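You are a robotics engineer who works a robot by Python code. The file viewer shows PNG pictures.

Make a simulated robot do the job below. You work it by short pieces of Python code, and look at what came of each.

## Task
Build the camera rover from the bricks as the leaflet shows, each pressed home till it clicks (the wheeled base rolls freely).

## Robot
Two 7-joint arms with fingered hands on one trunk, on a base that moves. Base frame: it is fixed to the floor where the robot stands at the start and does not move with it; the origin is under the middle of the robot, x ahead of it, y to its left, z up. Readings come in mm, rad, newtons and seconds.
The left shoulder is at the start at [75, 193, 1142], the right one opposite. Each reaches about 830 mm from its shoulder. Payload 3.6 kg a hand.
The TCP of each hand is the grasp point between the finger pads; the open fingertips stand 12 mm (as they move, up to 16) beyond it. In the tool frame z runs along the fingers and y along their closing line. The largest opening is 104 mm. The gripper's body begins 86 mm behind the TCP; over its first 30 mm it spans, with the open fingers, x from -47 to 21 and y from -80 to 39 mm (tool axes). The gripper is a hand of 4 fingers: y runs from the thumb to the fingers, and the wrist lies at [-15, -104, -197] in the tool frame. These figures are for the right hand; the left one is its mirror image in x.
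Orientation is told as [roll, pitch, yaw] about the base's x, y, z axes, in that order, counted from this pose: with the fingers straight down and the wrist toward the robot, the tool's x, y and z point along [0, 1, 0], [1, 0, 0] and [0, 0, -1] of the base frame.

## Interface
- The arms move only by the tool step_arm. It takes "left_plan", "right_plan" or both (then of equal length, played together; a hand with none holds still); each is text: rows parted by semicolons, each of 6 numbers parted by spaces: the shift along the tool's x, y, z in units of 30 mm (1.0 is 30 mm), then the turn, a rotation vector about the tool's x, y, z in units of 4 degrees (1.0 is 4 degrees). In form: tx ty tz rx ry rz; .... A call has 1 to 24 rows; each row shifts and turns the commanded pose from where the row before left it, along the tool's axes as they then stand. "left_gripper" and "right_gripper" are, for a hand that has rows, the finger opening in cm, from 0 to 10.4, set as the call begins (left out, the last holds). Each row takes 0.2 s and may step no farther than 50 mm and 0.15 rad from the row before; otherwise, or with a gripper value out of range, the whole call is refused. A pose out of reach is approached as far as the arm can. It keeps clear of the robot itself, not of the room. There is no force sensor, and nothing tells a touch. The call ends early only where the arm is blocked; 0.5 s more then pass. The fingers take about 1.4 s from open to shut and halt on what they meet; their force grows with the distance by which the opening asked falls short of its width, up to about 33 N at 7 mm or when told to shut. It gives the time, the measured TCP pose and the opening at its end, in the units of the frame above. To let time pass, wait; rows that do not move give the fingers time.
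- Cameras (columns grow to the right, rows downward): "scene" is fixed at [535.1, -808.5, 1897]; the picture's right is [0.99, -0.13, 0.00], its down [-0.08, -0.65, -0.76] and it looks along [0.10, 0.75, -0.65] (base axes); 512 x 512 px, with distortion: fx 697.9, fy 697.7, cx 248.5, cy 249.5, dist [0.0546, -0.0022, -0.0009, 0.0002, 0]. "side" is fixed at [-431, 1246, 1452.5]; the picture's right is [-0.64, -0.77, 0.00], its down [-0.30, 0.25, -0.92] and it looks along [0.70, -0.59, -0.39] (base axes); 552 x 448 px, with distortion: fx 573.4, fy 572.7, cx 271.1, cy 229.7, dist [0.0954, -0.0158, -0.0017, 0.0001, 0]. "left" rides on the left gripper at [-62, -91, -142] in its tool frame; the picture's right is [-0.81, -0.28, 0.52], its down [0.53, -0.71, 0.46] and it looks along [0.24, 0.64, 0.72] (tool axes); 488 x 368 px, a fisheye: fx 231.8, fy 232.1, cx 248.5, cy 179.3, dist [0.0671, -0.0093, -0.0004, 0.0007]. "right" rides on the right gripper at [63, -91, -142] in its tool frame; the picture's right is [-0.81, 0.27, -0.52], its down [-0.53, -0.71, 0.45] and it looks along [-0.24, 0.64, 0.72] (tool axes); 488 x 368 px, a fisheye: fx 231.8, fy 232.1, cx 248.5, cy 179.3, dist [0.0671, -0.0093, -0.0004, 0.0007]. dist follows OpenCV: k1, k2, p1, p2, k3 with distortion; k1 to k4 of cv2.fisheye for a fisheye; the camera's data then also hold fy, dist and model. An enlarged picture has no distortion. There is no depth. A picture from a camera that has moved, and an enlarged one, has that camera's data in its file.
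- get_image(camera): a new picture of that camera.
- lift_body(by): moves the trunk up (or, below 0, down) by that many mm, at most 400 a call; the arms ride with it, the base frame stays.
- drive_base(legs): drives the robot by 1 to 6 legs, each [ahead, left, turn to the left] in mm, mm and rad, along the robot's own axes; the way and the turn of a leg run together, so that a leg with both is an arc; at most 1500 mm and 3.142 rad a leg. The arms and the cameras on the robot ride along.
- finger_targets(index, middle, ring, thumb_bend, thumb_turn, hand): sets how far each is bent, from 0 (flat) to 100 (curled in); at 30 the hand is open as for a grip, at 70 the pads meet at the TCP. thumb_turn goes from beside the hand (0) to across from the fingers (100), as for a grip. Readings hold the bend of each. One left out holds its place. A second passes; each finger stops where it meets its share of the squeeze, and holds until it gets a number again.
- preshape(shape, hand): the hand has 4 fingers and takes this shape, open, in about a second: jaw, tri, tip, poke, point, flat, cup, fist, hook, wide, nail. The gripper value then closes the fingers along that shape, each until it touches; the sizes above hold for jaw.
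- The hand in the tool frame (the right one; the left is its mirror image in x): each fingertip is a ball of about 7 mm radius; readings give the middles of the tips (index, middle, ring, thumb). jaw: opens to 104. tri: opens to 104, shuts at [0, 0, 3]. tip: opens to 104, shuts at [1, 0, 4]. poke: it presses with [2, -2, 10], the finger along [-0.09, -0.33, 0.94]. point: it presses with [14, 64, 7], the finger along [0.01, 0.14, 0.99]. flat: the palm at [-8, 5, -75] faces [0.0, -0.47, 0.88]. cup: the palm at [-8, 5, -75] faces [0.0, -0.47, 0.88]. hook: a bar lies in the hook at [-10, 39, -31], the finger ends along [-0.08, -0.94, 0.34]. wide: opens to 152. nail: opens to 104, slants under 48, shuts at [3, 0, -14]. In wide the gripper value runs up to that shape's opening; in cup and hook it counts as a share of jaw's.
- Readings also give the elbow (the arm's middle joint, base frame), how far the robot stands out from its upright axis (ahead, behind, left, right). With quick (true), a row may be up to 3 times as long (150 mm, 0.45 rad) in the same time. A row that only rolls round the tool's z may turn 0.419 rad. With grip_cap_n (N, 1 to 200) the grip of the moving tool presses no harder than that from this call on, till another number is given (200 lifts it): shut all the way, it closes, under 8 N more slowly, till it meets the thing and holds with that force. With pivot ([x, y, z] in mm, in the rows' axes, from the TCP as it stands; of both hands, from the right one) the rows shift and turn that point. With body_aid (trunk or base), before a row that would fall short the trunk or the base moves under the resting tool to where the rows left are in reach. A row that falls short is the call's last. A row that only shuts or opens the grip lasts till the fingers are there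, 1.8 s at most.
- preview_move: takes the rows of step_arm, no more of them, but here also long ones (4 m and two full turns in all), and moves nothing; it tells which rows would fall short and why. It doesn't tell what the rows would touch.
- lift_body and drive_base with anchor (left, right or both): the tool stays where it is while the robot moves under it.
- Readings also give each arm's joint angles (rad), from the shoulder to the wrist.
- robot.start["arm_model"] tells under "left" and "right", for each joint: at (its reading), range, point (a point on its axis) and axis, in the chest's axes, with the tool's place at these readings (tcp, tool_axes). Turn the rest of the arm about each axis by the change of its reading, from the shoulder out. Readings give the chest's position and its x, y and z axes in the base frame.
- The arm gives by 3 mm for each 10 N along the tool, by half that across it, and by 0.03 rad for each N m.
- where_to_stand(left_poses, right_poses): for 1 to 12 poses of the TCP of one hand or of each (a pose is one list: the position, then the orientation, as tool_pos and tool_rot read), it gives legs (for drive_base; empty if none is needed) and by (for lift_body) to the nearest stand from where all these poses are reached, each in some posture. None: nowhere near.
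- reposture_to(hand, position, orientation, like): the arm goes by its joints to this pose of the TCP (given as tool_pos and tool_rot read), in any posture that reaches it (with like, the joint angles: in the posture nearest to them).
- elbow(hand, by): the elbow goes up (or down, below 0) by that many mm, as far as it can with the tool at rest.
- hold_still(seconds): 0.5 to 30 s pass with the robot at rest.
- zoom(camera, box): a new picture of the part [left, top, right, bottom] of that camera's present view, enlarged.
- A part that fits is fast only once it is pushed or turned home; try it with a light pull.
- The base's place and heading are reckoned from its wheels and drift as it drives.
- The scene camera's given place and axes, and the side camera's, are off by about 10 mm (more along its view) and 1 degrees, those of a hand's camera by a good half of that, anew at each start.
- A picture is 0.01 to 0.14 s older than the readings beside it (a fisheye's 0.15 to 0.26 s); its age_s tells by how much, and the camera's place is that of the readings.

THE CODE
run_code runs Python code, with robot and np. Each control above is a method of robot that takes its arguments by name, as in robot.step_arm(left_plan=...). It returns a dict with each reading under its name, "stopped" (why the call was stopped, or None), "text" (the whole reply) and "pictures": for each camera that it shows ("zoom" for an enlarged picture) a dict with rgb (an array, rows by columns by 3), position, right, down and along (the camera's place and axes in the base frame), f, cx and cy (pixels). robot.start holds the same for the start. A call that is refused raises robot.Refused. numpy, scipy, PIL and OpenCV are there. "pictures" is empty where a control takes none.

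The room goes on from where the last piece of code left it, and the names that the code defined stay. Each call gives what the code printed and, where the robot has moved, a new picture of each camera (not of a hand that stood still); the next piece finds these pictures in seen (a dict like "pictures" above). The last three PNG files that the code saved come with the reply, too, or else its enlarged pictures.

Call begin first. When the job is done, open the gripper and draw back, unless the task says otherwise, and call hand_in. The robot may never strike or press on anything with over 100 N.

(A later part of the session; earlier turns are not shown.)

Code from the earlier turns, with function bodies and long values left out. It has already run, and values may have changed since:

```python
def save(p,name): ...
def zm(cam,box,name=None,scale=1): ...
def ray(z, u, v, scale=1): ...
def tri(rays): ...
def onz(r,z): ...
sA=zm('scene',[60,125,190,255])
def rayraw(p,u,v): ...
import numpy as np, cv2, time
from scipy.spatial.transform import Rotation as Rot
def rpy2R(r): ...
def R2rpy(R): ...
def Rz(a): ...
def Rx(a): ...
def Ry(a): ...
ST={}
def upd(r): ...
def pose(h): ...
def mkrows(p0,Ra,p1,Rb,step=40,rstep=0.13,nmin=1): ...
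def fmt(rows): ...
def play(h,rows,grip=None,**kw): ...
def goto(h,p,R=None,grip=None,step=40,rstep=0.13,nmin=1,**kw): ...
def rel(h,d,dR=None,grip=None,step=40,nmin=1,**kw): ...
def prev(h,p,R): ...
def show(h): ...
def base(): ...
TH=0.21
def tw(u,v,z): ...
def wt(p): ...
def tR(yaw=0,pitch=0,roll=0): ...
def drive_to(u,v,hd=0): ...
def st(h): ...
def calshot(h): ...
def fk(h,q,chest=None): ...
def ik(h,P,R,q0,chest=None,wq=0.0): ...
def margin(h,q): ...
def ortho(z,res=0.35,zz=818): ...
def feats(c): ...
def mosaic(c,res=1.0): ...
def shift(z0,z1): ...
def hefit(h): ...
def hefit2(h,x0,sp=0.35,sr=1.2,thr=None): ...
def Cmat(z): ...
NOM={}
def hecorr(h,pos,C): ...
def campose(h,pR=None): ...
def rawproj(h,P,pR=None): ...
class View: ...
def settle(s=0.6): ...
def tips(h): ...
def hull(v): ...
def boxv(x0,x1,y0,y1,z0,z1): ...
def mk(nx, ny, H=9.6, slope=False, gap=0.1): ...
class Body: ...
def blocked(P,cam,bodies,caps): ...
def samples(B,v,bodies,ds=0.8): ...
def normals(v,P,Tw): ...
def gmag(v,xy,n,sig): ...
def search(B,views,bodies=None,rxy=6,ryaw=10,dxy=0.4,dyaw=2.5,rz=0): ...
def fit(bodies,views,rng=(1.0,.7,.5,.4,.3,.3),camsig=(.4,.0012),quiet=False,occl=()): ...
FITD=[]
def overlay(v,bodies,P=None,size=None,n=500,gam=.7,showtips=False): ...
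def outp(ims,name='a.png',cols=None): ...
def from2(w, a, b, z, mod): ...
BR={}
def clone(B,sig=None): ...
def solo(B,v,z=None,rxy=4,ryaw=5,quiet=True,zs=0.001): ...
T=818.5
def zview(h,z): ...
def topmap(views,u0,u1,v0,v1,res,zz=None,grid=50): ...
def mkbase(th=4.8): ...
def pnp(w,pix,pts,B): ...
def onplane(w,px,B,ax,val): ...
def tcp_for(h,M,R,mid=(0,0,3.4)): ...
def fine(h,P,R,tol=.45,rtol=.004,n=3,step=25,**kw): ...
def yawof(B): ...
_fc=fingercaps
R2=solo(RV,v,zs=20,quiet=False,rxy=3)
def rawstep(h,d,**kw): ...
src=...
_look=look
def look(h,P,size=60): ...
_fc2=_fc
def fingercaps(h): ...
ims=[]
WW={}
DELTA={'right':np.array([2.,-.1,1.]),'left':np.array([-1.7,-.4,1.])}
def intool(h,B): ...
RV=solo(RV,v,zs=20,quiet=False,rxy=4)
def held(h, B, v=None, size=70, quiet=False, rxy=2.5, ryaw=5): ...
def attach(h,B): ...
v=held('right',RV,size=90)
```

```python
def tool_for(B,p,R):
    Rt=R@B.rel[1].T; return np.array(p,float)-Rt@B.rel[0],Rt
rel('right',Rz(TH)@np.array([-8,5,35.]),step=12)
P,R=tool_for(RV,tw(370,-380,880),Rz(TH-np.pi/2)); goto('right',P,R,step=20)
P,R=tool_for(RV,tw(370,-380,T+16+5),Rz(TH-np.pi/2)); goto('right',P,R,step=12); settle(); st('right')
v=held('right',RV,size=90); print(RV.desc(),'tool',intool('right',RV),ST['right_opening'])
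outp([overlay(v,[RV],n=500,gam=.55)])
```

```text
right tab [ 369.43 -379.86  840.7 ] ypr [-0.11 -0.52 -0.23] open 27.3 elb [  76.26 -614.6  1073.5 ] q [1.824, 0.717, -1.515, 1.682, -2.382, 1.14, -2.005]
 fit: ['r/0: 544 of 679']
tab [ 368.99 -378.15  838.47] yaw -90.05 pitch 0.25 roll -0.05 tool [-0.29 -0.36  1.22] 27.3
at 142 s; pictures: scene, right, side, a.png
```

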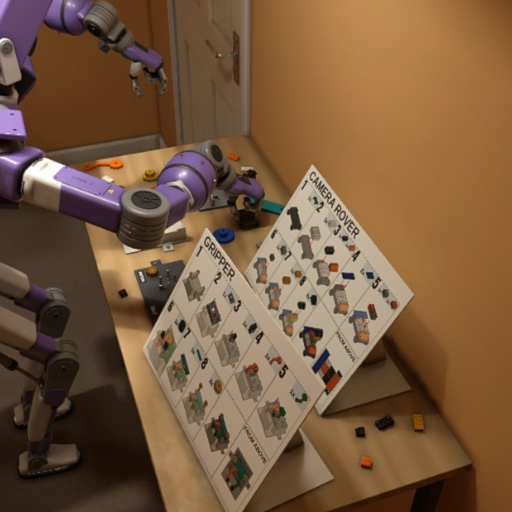

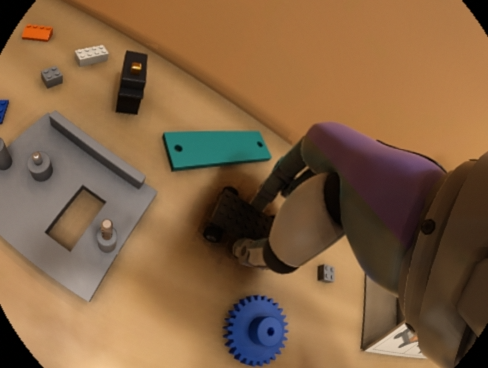

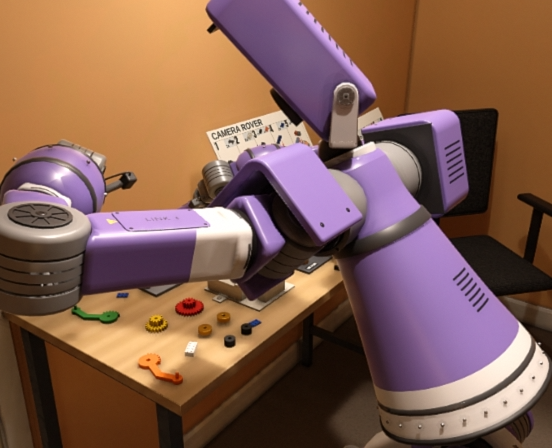

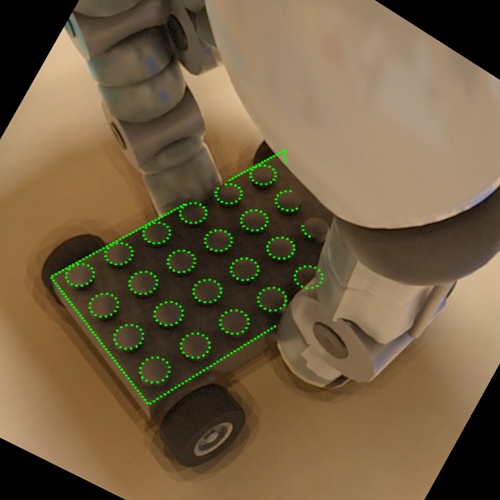

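```python
rawstep('right',(0,0,-4.3)); settle()
play('right',[np.zeros(6)],grip=46); settle()
rawstep('right',(0,0,22)); settle()
v0=look('right',tw(370,-380,835),90); RV.sig=np.array([20,20,20,.003,.003,.3]); RV.R=Rz(np.radians(yawof(RV))+TH); RV.p[2]=T+16
RV=solo(RV,v0,zs=20,quiet=False); print(RV.desc()); B0=RV
def rows_t(h,ds):
    R=pose(h)[1]; return [np.r_[R.T@(Rz(TH)@np.array(d,float))/30,0,0,0] for d in ds]
cum=np.zeros(3)
for d in [(0,0,0),(0,0,0),(0,.3,0),(0,.3,0),(0,.3,0),(0,-.6,0),(0,-.3,0),(.3,0,0),(.3,0,0),(.3,0,0),(-.6,0,0),(-.3,0,0)]:
    play('right',rows_t('right',[np.array(d)+[0,0,6],(0,0,0),(0,0,-3),(0,0,-3)])); settle(); cum+=d
    v=look('right',RV.p,90); v.pos,v.C=v0.pos,v0.C
    B=clone(B0,(20,20,20,.002,.002,.3)); B.p=B.p-Rz(TH)@cum; search(B,[v],rxy=1.5,ryaw=0); fit([B],[v],quiet=True)
    print(cum,'seen',wt(B0.p)-wt(B.p),round(yawof(B)-yawof(B0),2))
outp([overlay(v,[B],n=400,gam=.55)])
```

```text
fit: ['r/0: 730 of 851']
tab [ 369.71 -379.57  833.7 ] yaw -90.01 pitch -0.02 roll 0.01
[0. 0. 0.] seen [ 0.33 -0.29 -0.3 ] -0.01
[0. 0. 0.] seen [ 0.71 -0.38 -0.63] -0.02
[0.  0.3 0. ] seen [ 0.67 -0.41  0.19] 0.0
[0.  0.6 0. ] seen [ 1.    0.63 -0.03] -0.02
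[0.  0.9 0. ] seen [0.67 0.59 0.25] -0.03
[0.  0.3 0. ] seen [0.57 0.3  0.38] -0.03
[ 0. -0.  0.] seen [ 1.65  0.92 -0.73] -0.02
[ 0.3 -0.   0. ] seen [ 1.67 -0.26 -0.02] -0.01
[ 0.6 -0.   0. ] seen [ 2.68 -0.69 -0.23] -0.01
[ 0.9 -0.   0. ] seen [ 2.53 -0.64  0.08] -0.03
[ 0.3 -0.   0. ] seen [ 2.29 -0.6   0.01] -0.03
[-0. -0.  0.] seen [ 2.68  0.3  -0.83] 0.1
at 167 s; pictures: scene, right, side, a.png
```

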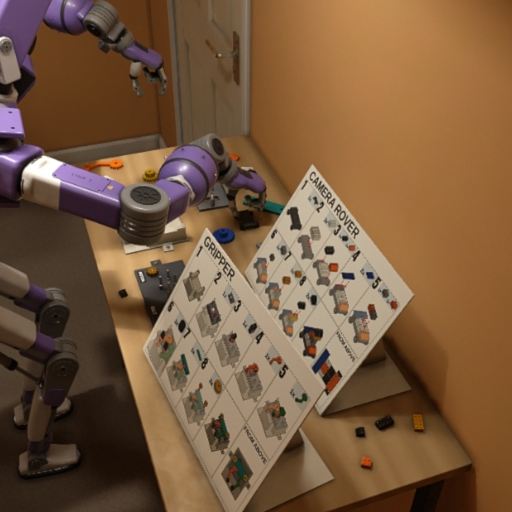

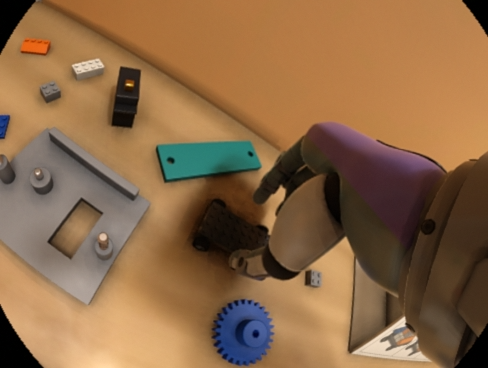

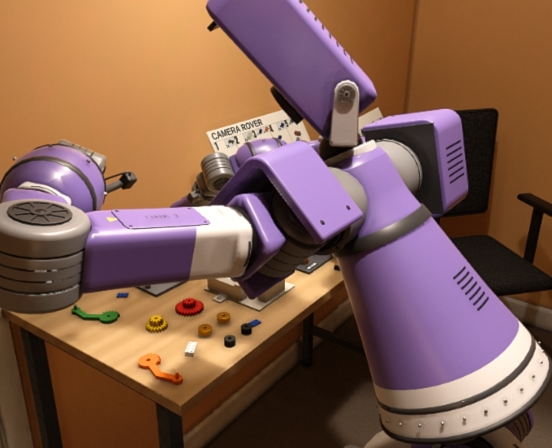

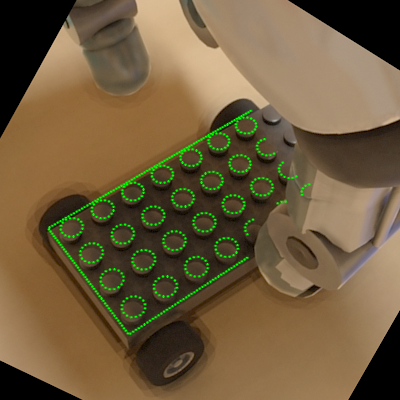

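```python
v0=look('right',RV.p,90); B0=solo(RV,v0,zs=20); p00=pose('right')[0]; last=np.zeros(3)
def probe(tag):
    global last
    v=look('right',RV.p,90); pp=v.picpos; v.pos,v.C=v0.pos,v0.C
    B=clone(B0,(20,20,20,.002,.002,.3)); B.p=B.p-Rz(TH)@last; search(B,[v],rxy=2.5,ryaw=0); fit([B],[v],quiet=True); last=wt(B0.p)-wt(B.p)
    print(tag,'seen',last,'read',wt(pose('right')[0])-wt(p00),'cam',wt(pp)-wt(v0.picpos),ST['right_joint angles'],ST['chest position'])
for i in range(7):
    play('right',rows_t('right',[(0,0,3),(0,0,0),(0,0,-3),(0,0,0)])); settle(); probe('updown')
for i in range(3):
    play('right',rows_t('right',[(0,0,0)]*5)); settle(); probe('zero')
for i in range(5):
    play('right',rows_t('right',[(0,.3,0)])); settle(); probe('+.3v')
save(np.zeros((8,8,3),np.uint8),'a.png')
```

```text
updown seen [-1.03  0.29 -0.72] read [-0.72  0.46 -0.2 ] cam [ 0.23  1.08 -0.8 ] [1.848, 0.719, -1.511, 1.684, -2.353, 1.155, -2.019] [120.8, 592.1, 1153.0]
updown seen [-1.44 -0.63 -0.5 ] read [ 0.08 -1.04 -0.2 ] cam [ 0.6   0.9  -1.01] [1.848, 0.723, -1.511, 1.688, -2.353, 1.155, -2.019] [120.8, 592.1, 1153.0]
updown seen [-1.21  0.34  0.51] read [0.1  0.49 1.6 ] cam [-0.02  1.84  1.1 ] [1.848, 0.719, -1.51, 1.686, -2.351, 1.157, -2.021] [120.8, 592.1, 1153.0]
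updown seen [-1.25  0.31  0.44] read [0.01 0.51 1.6 ] cam [-0.12  1.86  1.1 ] [1.848, 0.719, -1.51, 1.686, -2.351, 1.157, -2.021] [120.8, 592.1, 1153.0]
updown seen [-1.19  0.25 -0.11] read [-0.06  0.22  0.6 ] cam [-0.14  1.77  0.6 ] [1.848, 0.719, -1.51, 1.686, -2.353, 1.157, -2.019] [120.8, 592.1, 1153.0]
updown seen [-1.23  0.31  0.13] read [-0.13  0.34  0.9 ] cam [-0.22  1.89  0.9 ] [1.848, 0.719, -1.508, 1.686, -2.353, 1.157, -2.021] [120.8, 592.1, 1153.0]
updown seen [-1.4   0.4   0.51] read [-0.13  0.34  1.1 ] cam [-0.2   1.98  1.1 ] [1.848, 0.719, -1.508, 1.686, -2.353, 1.157, -2.021] [120.8, 592.1, 1153.0]
zero seen [-1.42  0.38  0.62] read [-0.13  0.34  1.1 ] cam [-0.22  1.89  1.1 ] [1.848, 0.719, -1.508, 1.686, -2.353, 1.157, -2.021] [120.8, 592.1, 1153.0]
zero seen [-1.39  0.37  0.58] read [-0.13  0.34  1.1 ] cam [-0.22  1.89  1.1 ] [1.848, 0.719, -1.508, 1.686, -2.353, 1.157, -2.021] [120.8, 592.1, 1153.0]
zero seen [-1.39  0.37  0.58] read [-0.13  0.34  1.1 ] cam [-0.22  1.89  1.1 ] [1.848, 0.719, -1.508, 1.686, -2.353, 1.157, -2.021] [120.8, 592.1, 1153.0]
+.3v seen [-1.4   0.38  0.6 ] read [-0.13  0.34  1.1 ] cam [-0.22  1.89  1.1 ] [1.848, 0.719, -1.508, 1.686, -2.353, 1.157, -2.021] [120.8, 592.1, 1153.0]
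+.3v seen [-0.98  1.37  0.54] read [-0.09  0.53 -0.6 ] cam [0.54 3.06 0.29] [1.848, 0.717, -1.508, 1.684, -2.353, 1.159, -2.019] [120.8, 592.1, 1153.0]
+.3v seen [-0.96  1.26  0.45] read [-0.11  0.43 -0.7 ] cam [0.52 2.96 0.29] [1.848, 0.717, -1.508, 1.684, -2.353, 1.159, -2.019] [120.8, 592.1, 1153.0]
+.3v seen [-0.97  1.29  0.49] read [-0.11  0.43 -0.7 ] cam [0.52 2.96 0.29] [1.848, 0.717, -1.508, 1.684, -2.353, 1.159, -2.019] [120.8, 592.1, 1153.0]
+.3v seen [-1.84  1.56  0.28] read [-1.41  1.53  0.2 ] cam [-0.45  3.17 -0.5 ] [1.847, 0.717, -1.508, 1.689, -2.354, 1.161, -2.018] [120.8, 592.1, 1153.0]
at 187 s; pictures: scene, side, a.png
```

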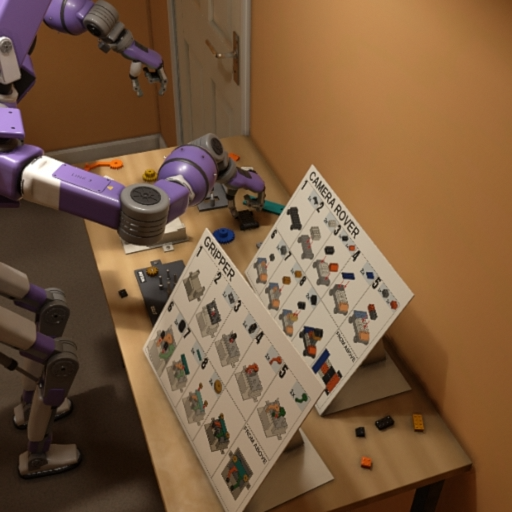

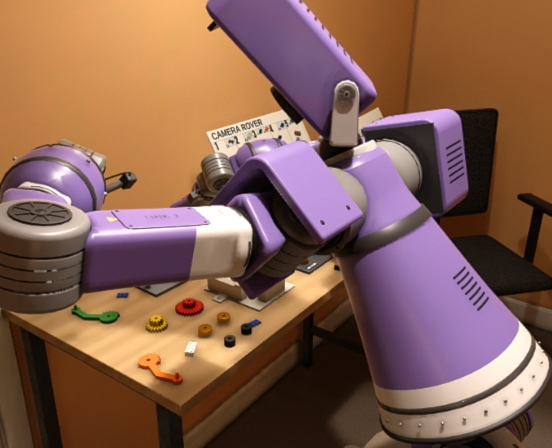

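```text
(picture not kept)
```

```python
def chk(h,u,v,z,y,p=0,r=0):
    P,R=tw(u,v,z),tR(y,p,r); q=np.array(ST[h+'_joint angles']); p0,Ra=pose(h); rv=Rot.from_matrix(Ra.T@R).as_rotvec()
    for t in np.linspace(.2,1,5): q,e=ik(h,p0+(P-p0)*t,Ra@Rot.from_rotvec(rv*t).as_matrix(),q,wq=.3)
    print(h,(u,v,z,y,p,r),'err %.1f'%e,'q',q,'marg %.2f'%margin(h,q).min(),'elb',wt(fk(h,q)[2][3]).round(),'|',prev(h,P,R).split('\n')[0][:110])
goto('right',tw(300,-450,950),tR(10)); goto('right',tw(170,-560,1060),tR(10)); st('right')
for a in [(443,-164,830,-23),(428,-90,830,-58),(336,-153,815,-52),(370,-380,845,0),(370,-356,835,-90),(75,-100,830,30),(75,-100,830,-60),(40,-240,820,-30)]: chk('left',*a)
```

```text
right tab [ 171.12 -559.05 1066.4 ] ypr [10.08 -0.11 -0.17] open 45.2 elb [-147.62 -746.32 1155.5 ] q [2.152, 1.604, -1.164, 2.26, -1.588, 1.361, -2.63]
left (443, -164, 830, -23, 0, 0) err 40.4 q [-1.13  2.55  1.32  1.4   1.1  -0.59  0.7 ] marg 0.02 elb [ 103.  106. 1112.] | left hand would fall short: row 6 (row 6: joint 1, 2 at its end (1 is at the shoulder); short by 48.0 mm and 0
left (428, -90, 830, -58, 0, 0) err 15.8 q [-1.13  2.55  1.31  1.06  2.15 -0.7  -0.83] marg 0.02 elb [ 103.  106. 1112.] | left hand would fall short: row 5 (row 5: joint 1, 2 at its end (1 is at the shoulder); short by 15.0 mm and 0
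left (336, -153, 815, -52, 0, 0) err 0.0 q [-1.01  2.5   1.08  1.54  1.66 -0.46 -0.05] marg 0.06 elb [  97.  119. 1140.] | every row is in reach
left (370, -380, 845, 0, 0, 0) err 160.3 q [-1.13  2.55  1.34  1.86  0.64 -0.77  1.63] marg 0.02 elb [ 103.  106. 1113.] | left hand would fall short: row 5, 6, 7, 8 (row 5: joint 2 at its end (1 is at the shoulder); short by 39.0 mm
left (370, -356, 835, -90, 0, 0) err 134.0 q [-1.13  2.55  1.33  1.64  1.88 -0.4  -0.74] marg 0.02 elb [ 103.  106. 1113.] | left hand would fall short: row 6, 7, 8 (row 6: joint 1, 2 at its end (1 is at the shoulder); short by 44.0 mm
left (75, -100, 830, 30, 0, 0) err 32.2 q [-1.13  2.55  1.09  2.49  0.82 -1.85  2.5 ] marg 0.02 elb [ 101.  108. 1106.] | left hand would fall short: row 2, 3, 4, 5 (row 2: joint 4 at its end (1 is at the shoulder); short by 13.0 mm
left (75, -100, 830, -60, 0, 0) err 5.9 q [-0.5   2.08  0.37  2.49  0.56 -0.38  0.84] marg 0.02 elb [ -17.  220. 1204.] | every row is in reach
left (40, -240, 820, -30, 0, 0) err 42.2 q [-1.13  2.55  1.05  2.49  0.47 -1.16  1.64] marg 0.02 elb [ 101.  108. 1105.] | left hand would fall short: row 3, 4, 5, 6, 7 (row 3: joint 4 at its end (1 is at the shoulder); short by 35.0
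at 190 s; pictures: scene, right, side
```

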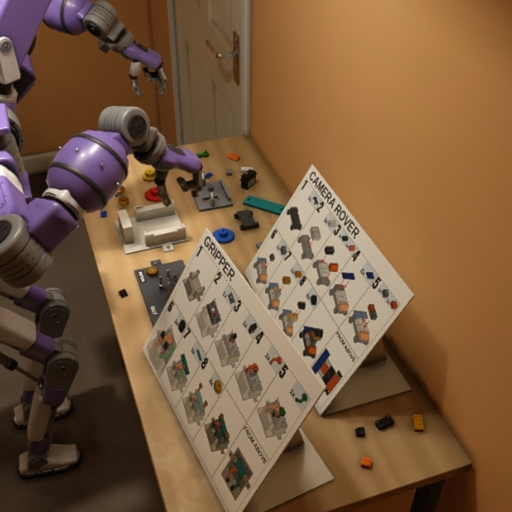

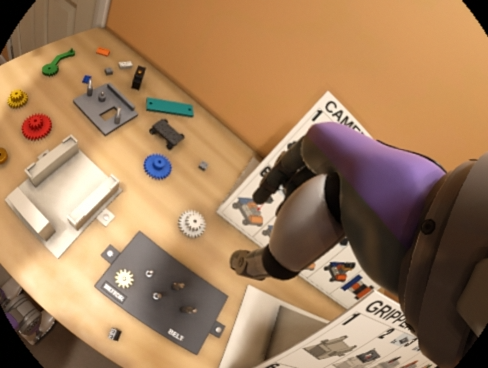

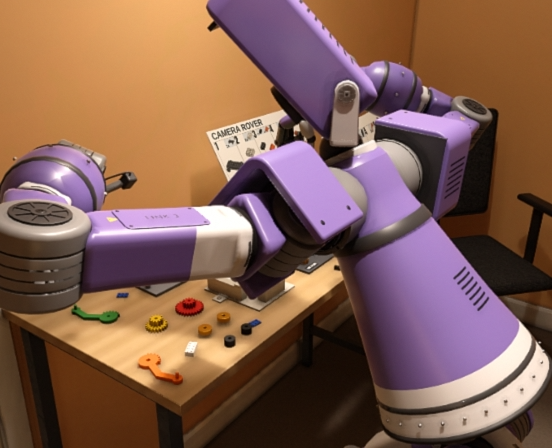

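```python
goto('right',tw(200,-500,1120),tR(20)); goto('left',tw(200,20,1120),tR(-20))
drive_to(-420,-240,0)
for h,q0 in(('left',[1.7,1.0,1.1,2.1,-1.2,-1.3,-.8]),('right',[1.7,1.0,-1.1,2.1,1.2,-1.3,.8])):
    P,R=pose(h); q,e=ik(h,P,R,np.array(q0),wq=.3); print(h,q,e,wt(fk(h,q)[2][3]))
    try:
        upd(robot.reposture_to(hand=h,position=P.tolist(),orientation=R2rpy(R).tolist(),like=q.tolist())); st(h)
    except robot.Refused as ex: print('refused',ex)
```

```text
base [-111.2, 540.9, 0.209] chest [-53.0, 553.4, 1148.9] travel [-373.0, 164.0] out [493.0, 267.0, 559.0, 559.0]
left [ 2.6  -0.38  1.55  1.93 -1.47 -1.99 -1.8 ] 55.41016563749132 [ -82.91 -137.76 1284.05]
left tab [  23.86   19.86 1116.7 ] ypr [-20.4    0.17   0.11] open 40.7 elb [-327.2   201.43 1330.2 ] q [0.576, 2.197, 0.211, 2.107, -1.063, 0.831, -2.878]
right [ 2.01  1.27 -0.82  2.12  1.59 -1.59  0.49] 0.0004910346104101172 [-233.03 -725.54 1150.22]
right tab [  20.49 -501.59 1117.1 ] ypr [20.05  0.29  0.17] open 45.2 elb [-230.35 -724.8  1146.5 ] q [2.032, 1.267, -0.813, 2.107, 1.607, -1.606, 0.487]
at 205 s; pictures: scene, right, left, side
```

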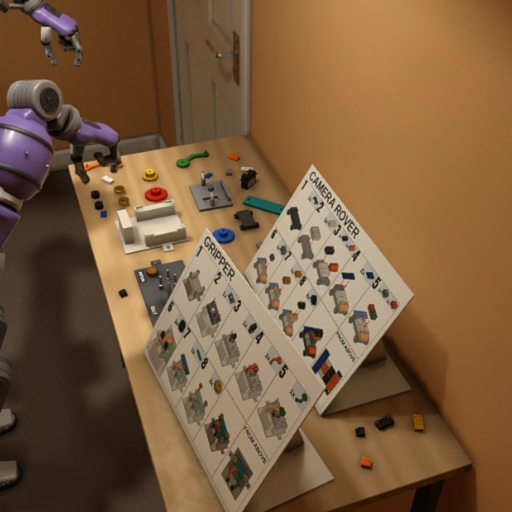

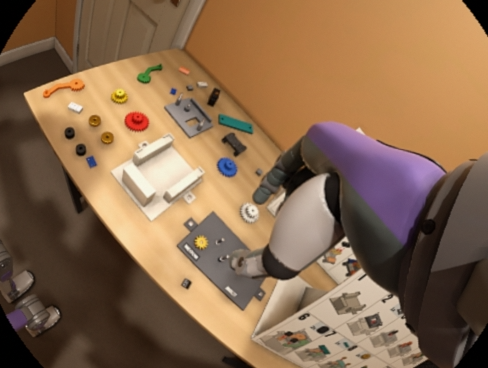

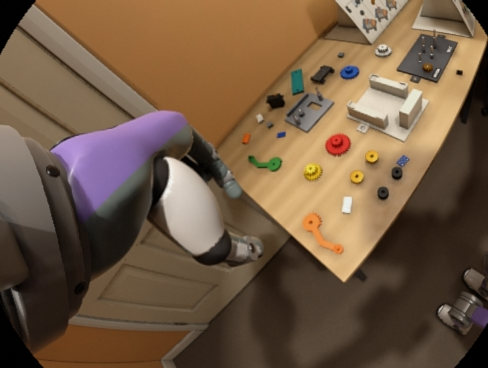

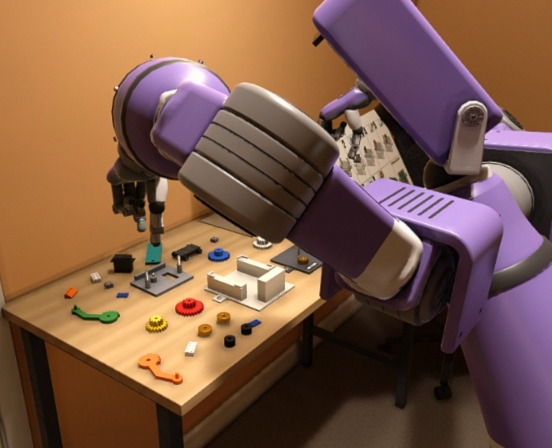

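```python
h='left'; P,R=pose(h); q,e=ik(h,P,R,np.array(ST['right_joint angles']),wq=.3); print(h,q,e,wt(fk(h,q)[2][3]))
if e<1:
    try:
        upd(robot.reposture_to(hand=h,position=P.tolist(),orientation=R2rpy(R).tolist(),like=q.tolist())); st(h)
    except robot.Refused as ex: print('refused',ex)
settle()
vv=look('left',tw(60,-170,T),300); outp([topmap([vv],-20,200,-320,0,0.45,T+5)])
```

```text
left [ 2.03  1.26 -0.82  2.1   1.6  -1.6   0.48] 1.1765833165355687e-05 [-228.43  243.07 1145.83]
left tab [  24.12   20.11 1115.8 ] ypr [-20.4    0.06   0.  ] open 40.7 elb [-225.3   242.49 1143.3 ] q [1.983, 1.251, -0.761, 2.103, 1.59, -1.618, 0.478]
at 210 s; pictures: scene, side, a.png
```

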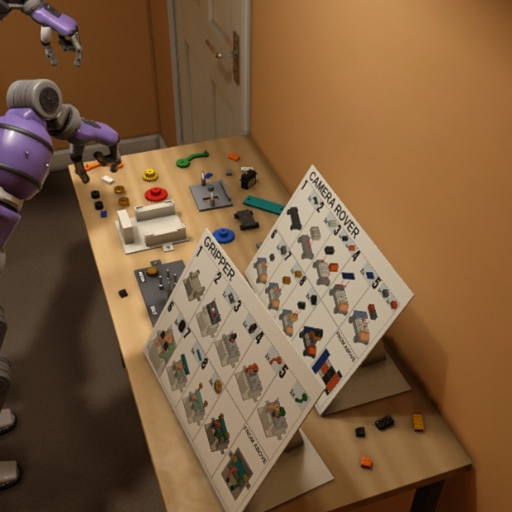

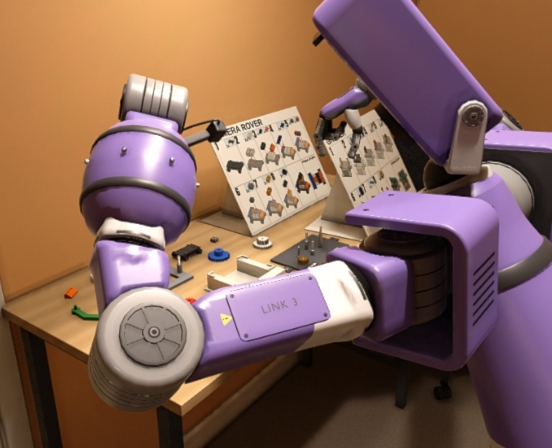

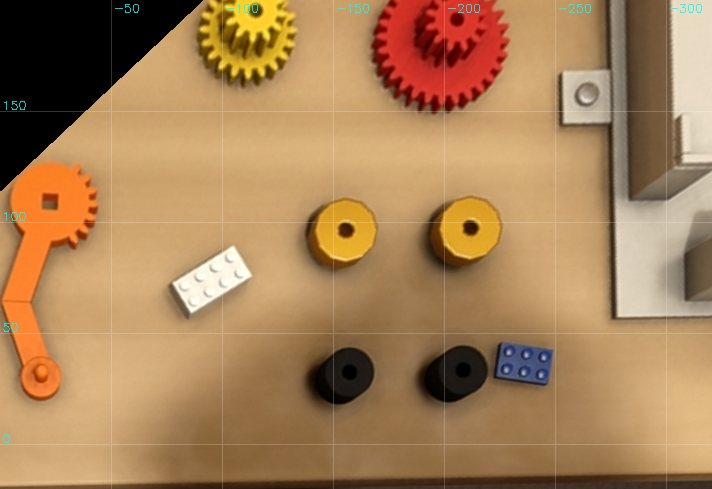

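```python
src=r'''
def locate(h,B,size=60,rxy=7,ryaw=10,z=None,zs=3,quiet=False):
    v=look(h,B.p+[0,0,4],size); c=solo(B,v,z=z,rxy=rxy,ryaw=ryaw,zs=zs,quiet=True)
    c.sig=np.array([20,20,zs,.002,.002,.3]); fit([c],[v],rng=(.5,.3,.3),quiet=quiet); B.p,B.R=c.p,c.R; return v
def rows_t(h,ds):
    R=pose(h)[1]; return [np.r_[R.T@(Rz(TH)@np.array(d,float))/30,0,0,0] for d in ds]
def mv(h,d,step=8,**kw):
    d=np.array(d,float); n=max(1,int(np.ceil(np.linalg.norm(d)/step))); r=play(h,rows_t(h,[d/n]*n),**kw); settle(.5); return r
def grip(h,g,cap=None):
    kw={} if cap is None else {'grip_cap_n':cap}
    play(h,[np.zeros(6)],grip=g,**kw); settle(.5); print(' opening',ST[h+'_opening'],'tips',ST[h+'_fingertips'][0],ST[h+'_fingertips'][3])
def tb(mod,u,v,yaw,z=None): return Body(mod,tw(u,v,T if z is None else z),Rz(TH+np.radians(yaw)),sig=(20,20,3,.002,.002,.3))
def hover(h,B,yaw,hgt,step=30,mid=(0,0,3.4),**kw):
    R=tR(yaw); goto(h,tcp_for(h,B.p+[0,0,hgt],R,mid),R,step=step,**kw); settle()
def near(a,ref,per=180): return ref+(a-ref+per/2)%per-per/2
'''
open('lib7.py','w').write(src); exec(src)
W1=BR['white1']=tb('b24',73,-95,-57-90)
goto('left',tw(50,-70,950),tR(-57)); hover('left',W1,-57,50,grip=44); st('left')
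v=locate('left',W1); print(W1.desc())
hover('left',W1,near(yawof(W1)+90,-57),22,step=15)
v2=locate('left',W1,rxy=3,ryaw=2.5); print(W1.desc(),intool('left',W1),ST['left_fingertips'])
outp([overlay(v,[W1],n=450),overlay(v2,[W1],n=450,showtips=True)])
```

```text
left tab [ 72.5  -95.41 873.6 ] ypr [-57.07   0.17   0.  ] open 44.1 elb [-179.24  197.61 1040.8 ] q [1.489, 0.988, -1.018, 1.958, 1.374, -1.075, -0.155]
 fit: ['l/0: 9 of 273']
tab [ 78.22 -88.02 818.53] yaw -165.81 pitch 0.00 roll 0.00
 fit: ['l/0: 9 of 378']
tab [ 80.35 -89.06 819.58] yaw -165.84 pitch -0.00 roll 0.00 [ 1.53  1.12 26.42] [[0.2, 28.8, 3.7], [9.7, -3.6, -46.6], [24.7, -6.7, -55.2], [0.8, -29.4, 2.9]]
at 215 s; pictures: scene, left, side, a.png
```

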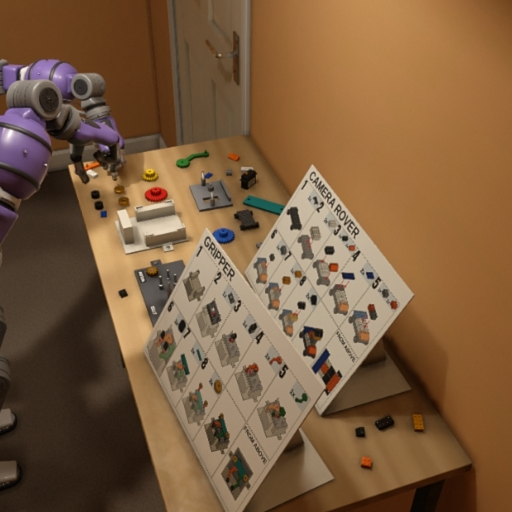

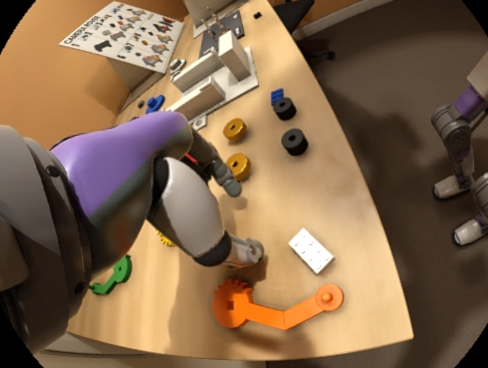

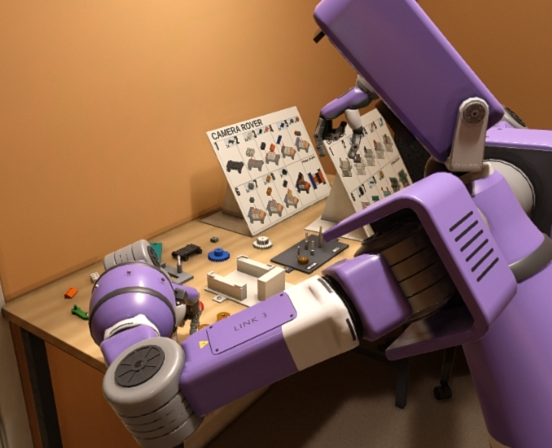

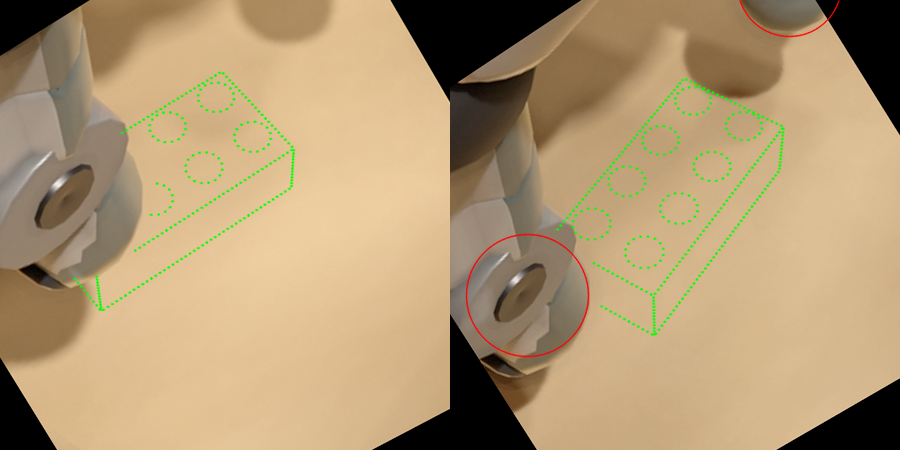

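```python
mv('left',(0,0,70),step=20); st('left')
z=zm('scene',[60,125,190,255]); 
vv2=look('left',tw(60,-100,T),300)
a=topmap([vv2],-30,200,-250,20,0.45,T+5)
outp([a],'a.png'); outp([sA['rgb'],z['rgb']],'b.png')
```

```text
left tab [ 79.08 -88.53 916.3 ] ypr [-75.69  -0.52  -0.06] open 44.1 elb [-157.94  187.24 1052.7 ] q [1.597, 0.937, -0.981, 1.801, 1.676, -1.248, -0.588]
at 216 s; pictures: scene, left, side, a.png, b.png
```

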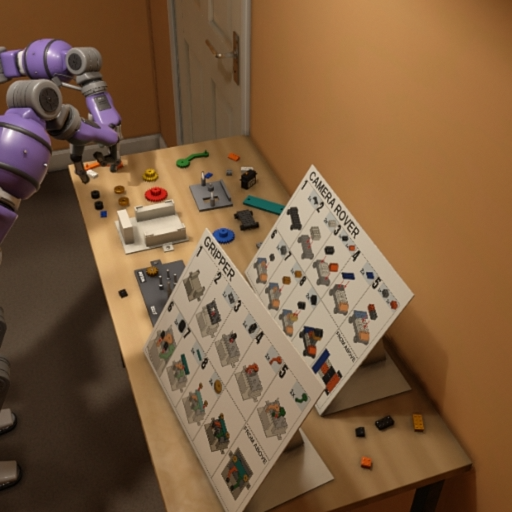

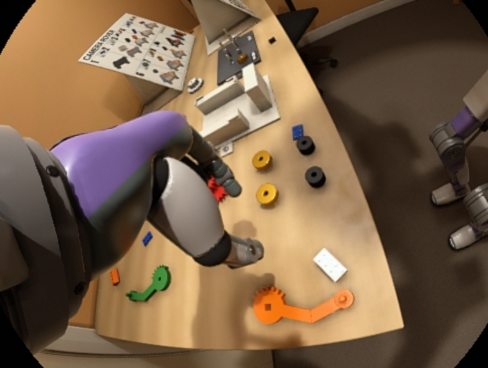

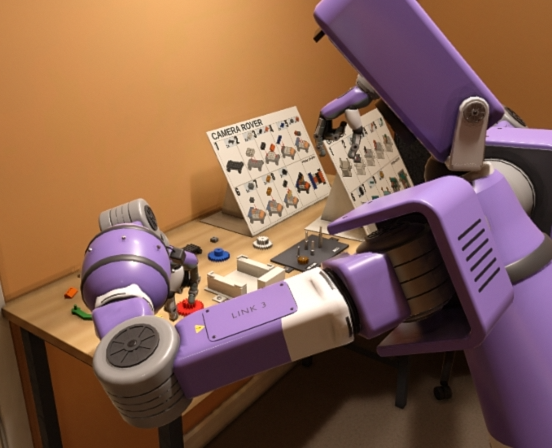

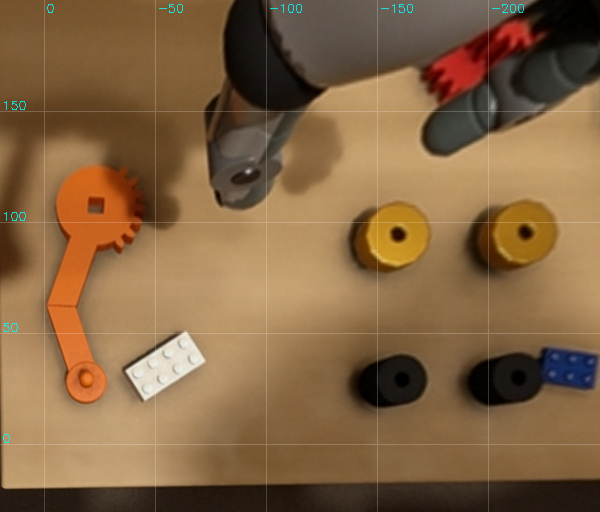

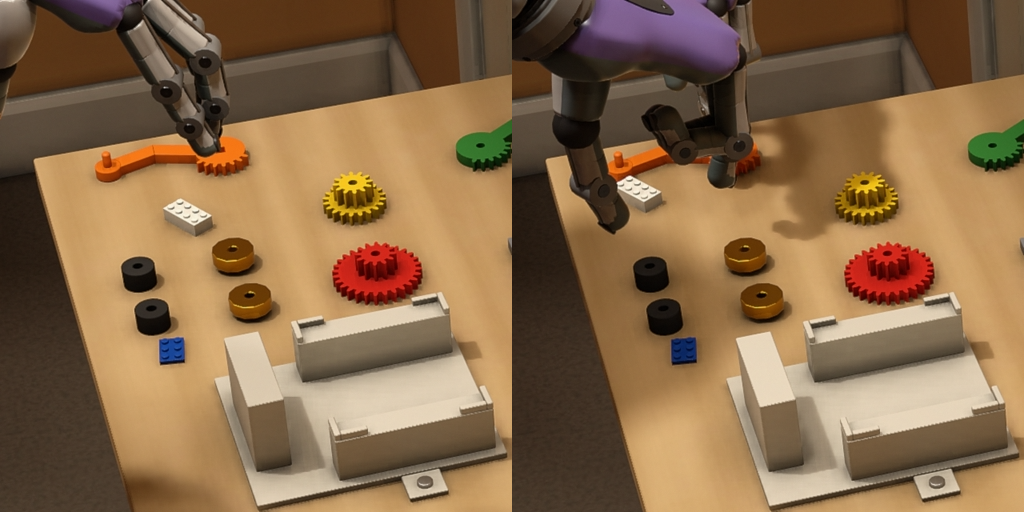

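```python
src=r'''
def quality():
    return sum((abs(e)<1).sum() for d,e in FITD)/max(1,sum(d[7] for d,e in FITD))
_locate=locate
def locate(h,B,*a,minq=.4,**k):
    old=(B.p.copy(),B.R.copy()); v=_locate(h,B,*a,**k); globals()['LV']=v
    if quality()<minq:
        outp([overlay(v,[B],n=500)]); B.p,B.R=old; raise RuntimeError('poor fit %.2f'%quality())
    return v
'''
open('lib8.py','w').write(src); exec(src)
W1=BR['white1']=tb('b24',35,-54,-57-90)
chk('left',35,-54,830,33)
hover('left',W1,33,60,grip=28); st('left')
v=locate('left',W1); print(W1.desc())
hover('left',W1,near(yawof(W1),33),22,step=15)
v2=locate('left',W1,rxy=3,ryaw=2.5); print(W1.desc(),intool('left',W1),ST['left_fingertips'])
outp([overlay(v,[W1],n=450),overlay(v2,[W1],n=450,showtips=True)])
```

```text
left (35, -54, 830, 33, 0, 0) err 0.0 q [ 1.21  0.79 -0.98  2.26  0.36 -1.92  1.57] marg 0.09 elb [-184.  156.  965.] | every row is in reach
left tab [ 34.54 -50.92 882.1 ] ypr [33.06 -0.29  0.4 ] open 26.6 elb [-152.56  168.81 1016.1 ] q [1.485, 0.85, -1.098, 2.32, 0.599, -1.981, 1.682]
 fit: ['l/0: 274 of 366']
tab [ 34.99 -53.47 817.47] yaw -147.04 pitch 0.05 roll -0.08
 fit: ['l/0: 242 of 331']
tab [ 34.74 -55.15 820.2 ] yaw -147.02 pitch 0.14 roll -0.17 [ 0.91 -0.45 25.5 ] [[-0.1, 21.2, 3.5], [9.7, -3.6, -46.6], [24.7, -6.7, -55.2], [-0.3, -21.9, 2.9]]
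at 222 s; pictures: scene, left, side, a.png
```

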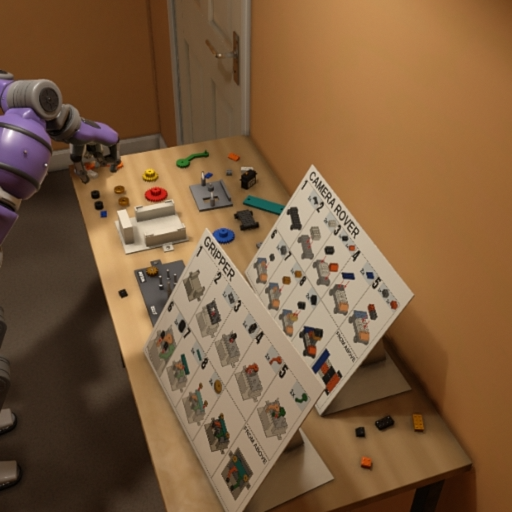

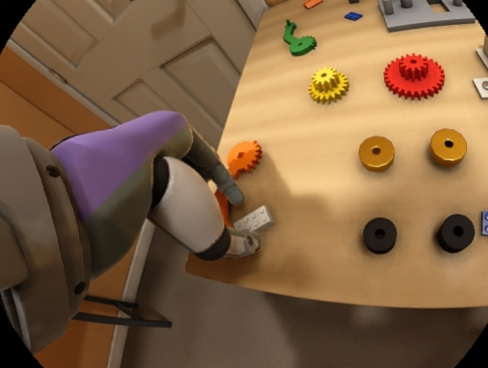

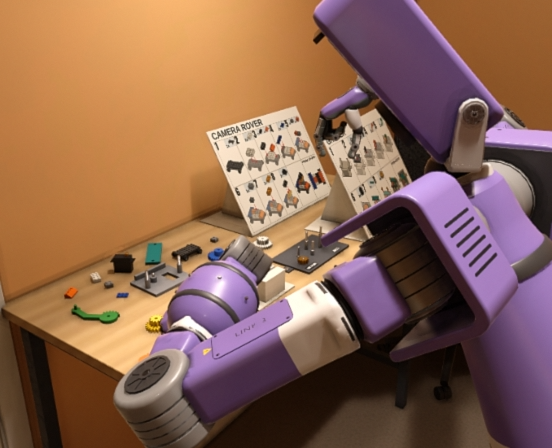

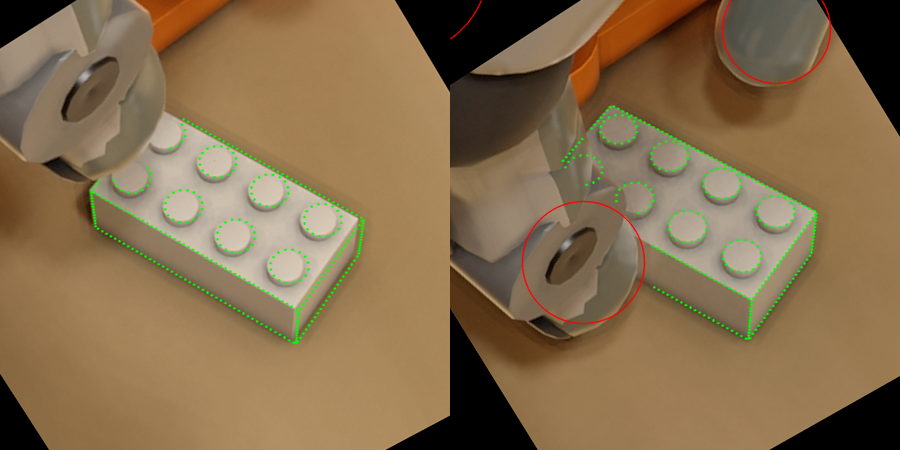

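```python
def tooloff(h,B,want):
    p,R=pose(h); return Rz(-TH)@(R@(intool(h,B)-np.array(want,float)))
mv('left',tooloff('left',W1,(0,0,13)),step=5)
for i in range(4):
    v=locate('left',W1,rxy=2.5,ryaw=0,quiet=True); print(wt(pose('left')[0]),W1.desc(),intool('left',W1),ST['left_fingertips'][0],ST['left_fingertips'][3])
    if i<3: mv('left',(0,0,-1.2))
outp([overlay(v,[W1],n=450,showtips=True)])
```

```text
[ 35.11 -53.08 832.2 ] tab [ 35.42 -54.72 817.76] yaw -147.03 pitch 0.19 roll -0.23 [ 0.21 -0.26 13.44] [-0.1, 21.2, 3.5] [-0.3, -21.9, 2.9]
[ 34.56 -51.33 832.1 ] tab [ 35.06 -52.72 818.13] yaw -147.01 pitch 0.26 roll -0.28 [ 0.32  0.03 12.98] [-0.1, 21.2, 3.5] [-0.3, -21.9, 2.9]
[ 34.76 -50.86 832.  ] tab [ 35.02 -52.76 818.19] yaw -147.04 pitch 0.33 roll -0.33 [ 0.02 -0.44 12.82] [-0.1, 21.2, 3.5] [-0.3, -21.9, 2.9]
[ 35.11 -51.14 832.3 ] tab [ 35.47 -53.02 818.62] yaw -146.85 pitch 0.38 roll -0.39 [-0.01 -0.38 12.68] [-0.1, 21.2, 3.5] [-0.4, -20.1, 1.2]
at 226 s; pictures: scene, left, side, a.png
```

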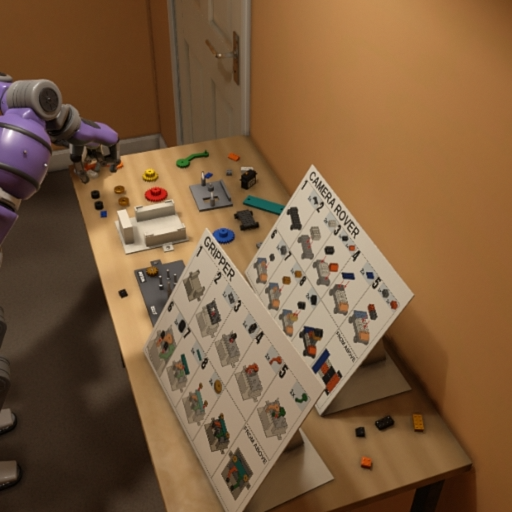

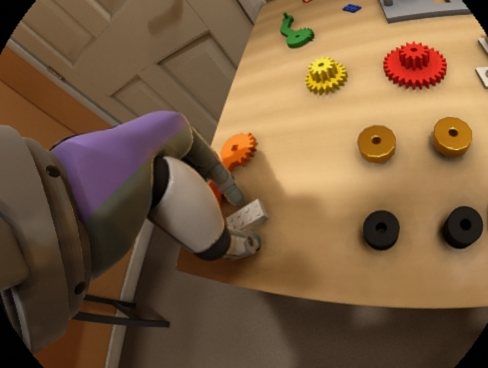

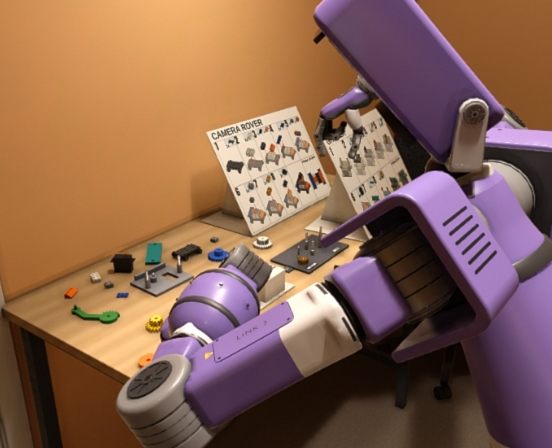

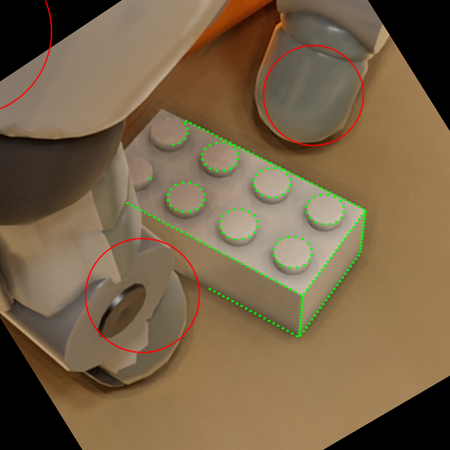

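```python
src=r'''
_solo=solo
def solo(B,v,*a,**k):
    c=clone(B); c.R=Rz(np.arctan2(B.R[1,0],B.R[0,0])); return _solo(c,v,*a,**k)
def tooloff(h,B,want):
    p,R=pose(h); return Rz(-TH)@(R@(intool(h,B)-np.array(want,float)))
'''
open('lib9.py','w').write(src); exec(src)
mv('left',(0,0,3.3)); v=locate('left',W1,rxy=2.5,ryaw=0,quiet=True); print(intool('left',W1))
grip('left',0,12); attach('left',W1); v=held('left',W1,size=60); print(W1.desc(),intool('left',W1))
mv('left',(0,0,15),step=5); v2=held('left',W1,size=60); print(W1.desc(),intool('left',W1),ST['left_opening'])
outp([overlay(v2,[W1],n=450,showtips=True)])
```

```text
[ 0.26 -0.35 13.1 ]
 opening 10.7 tips [-1.3, 12.1, 3.7] [-0.5, -13.0, 3.3]
 fit: ['l/0: 204 of 243']
tab [ 35.95 -54.74 819.19] yaw -150.21 pitch -0.72 roll 0.43 [-0.45 -0.44 12.22]
 fit: ['l/0: 190 of 237']
tab [ 35.8  -53.6  833.59] yaw -147.99 pitch -1.73 roll -0.30 [ 0.02 -0.37 12.32] 10.2
at 231 s; pictures: scene, left, side, a.png
```

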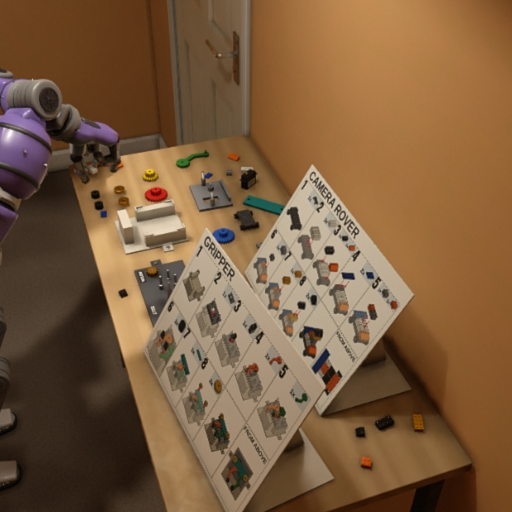

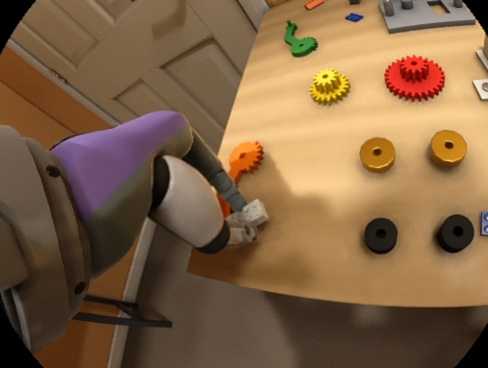

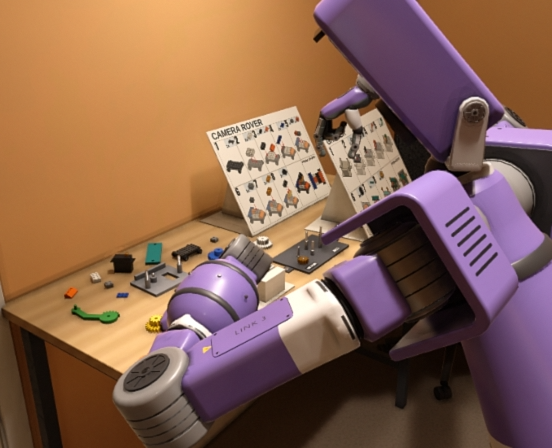

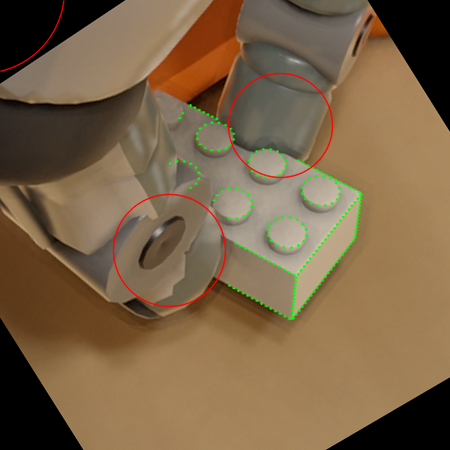

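```python
src=r'''
def carry(h,B,u,v,z,yaw,step=20):
    P,R=tool_for(B,tw(u,v,z),Rz(TH+np.radians(yaw))); goto(h,P,R,step=step); settle()
    p,R=pose(h); B.p=p+R@B.rel[0]; B.R=R@B.rel[1]
def setdown(h,B,u,v,yaw,op,up=30):
    carry(h,B,u,v,T+5,yaw,step=10); mv(h,(0,0,T-.3-B.p[2]),step=3); B.p[2]=T; grip(h,op); mv(h,(0,0,up),step=8)
def approach(h,B,ref,axis,op,zt=13.3,h1=45,mid=(0,0,3.4),off=(0,0),rxy=7,ryaw=10):
    # axis 'y': close along the brick's y; 'x': along its x
    a=90 if axis=='y' else 0
    hover(h,B,near(yawof(B)+a,ref),h1,grip=op,mid=mid); v=locate(h,B,rxy=rxy,ryaw=ryaw); print(B.desc())
    hover(h,B,near(yawof(B)+a,ref),21,step=12,mid=mid); v=locate(h,B,rxy=3,ryaw=2.5); print(B.desc(),intool(h,B))
    return v
def descend(h,B,want=(0,0,13.3),tol=.8):
    d=tooloff(h,B,want); mv(h,(d[0],d[1],d[2]+2),step=4)
    for i in range(3):
        v=locate(h,B,rxy=2.5,ryaw=0,quiet=True,minq=.3); d=tooloff(h,B,want); print(' intool',intool(h,B))
        if (i>0 and abs(d).max()<tol) or i==2: break
        mv(h,d)
    return v
def take(h,B,cap=12,lift=15,size=60):
    grip(h,0,cap); attach(h,B); mv(h,(0,0,lift),step=5); v=held(h,B,size=size); print(B.desc(),intool(h,B),ST[h+'_opening']); return v
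'''
open('lib10.py','w').write(src); exec(src)
carry('left',W1,78,-88,T+18,-147)
setdown('left',W1,78,-88,-147,28,35)
v=approach('left',W1,-57,'y',44)
v=descend('left',W1)
outp([overlay(v,[W1],n=450,showtips=True)])
```

```text
opening 30.3 tips [-0.1, 22.2, 3.2] [0.3, -24.9, 3.8]
 fit: ['l/0: 283 of 399']
tab [ 77.51 -86.44 818.3 ] yaw -144.71 pitch -0.02 roll -0.05
 fit: ['l/0: 267 of 391']
tab [ 77.39 -86.42 820.53] yaw -144.90 pitch -0.05 roll -0.05 [-1.25  1.11 23.35]
 intool [ 0.05  0.32 15.34]
 intool [ 0.91 -0.27 13.37]
at 247 s; pictures: scene, left, side, a.png
```

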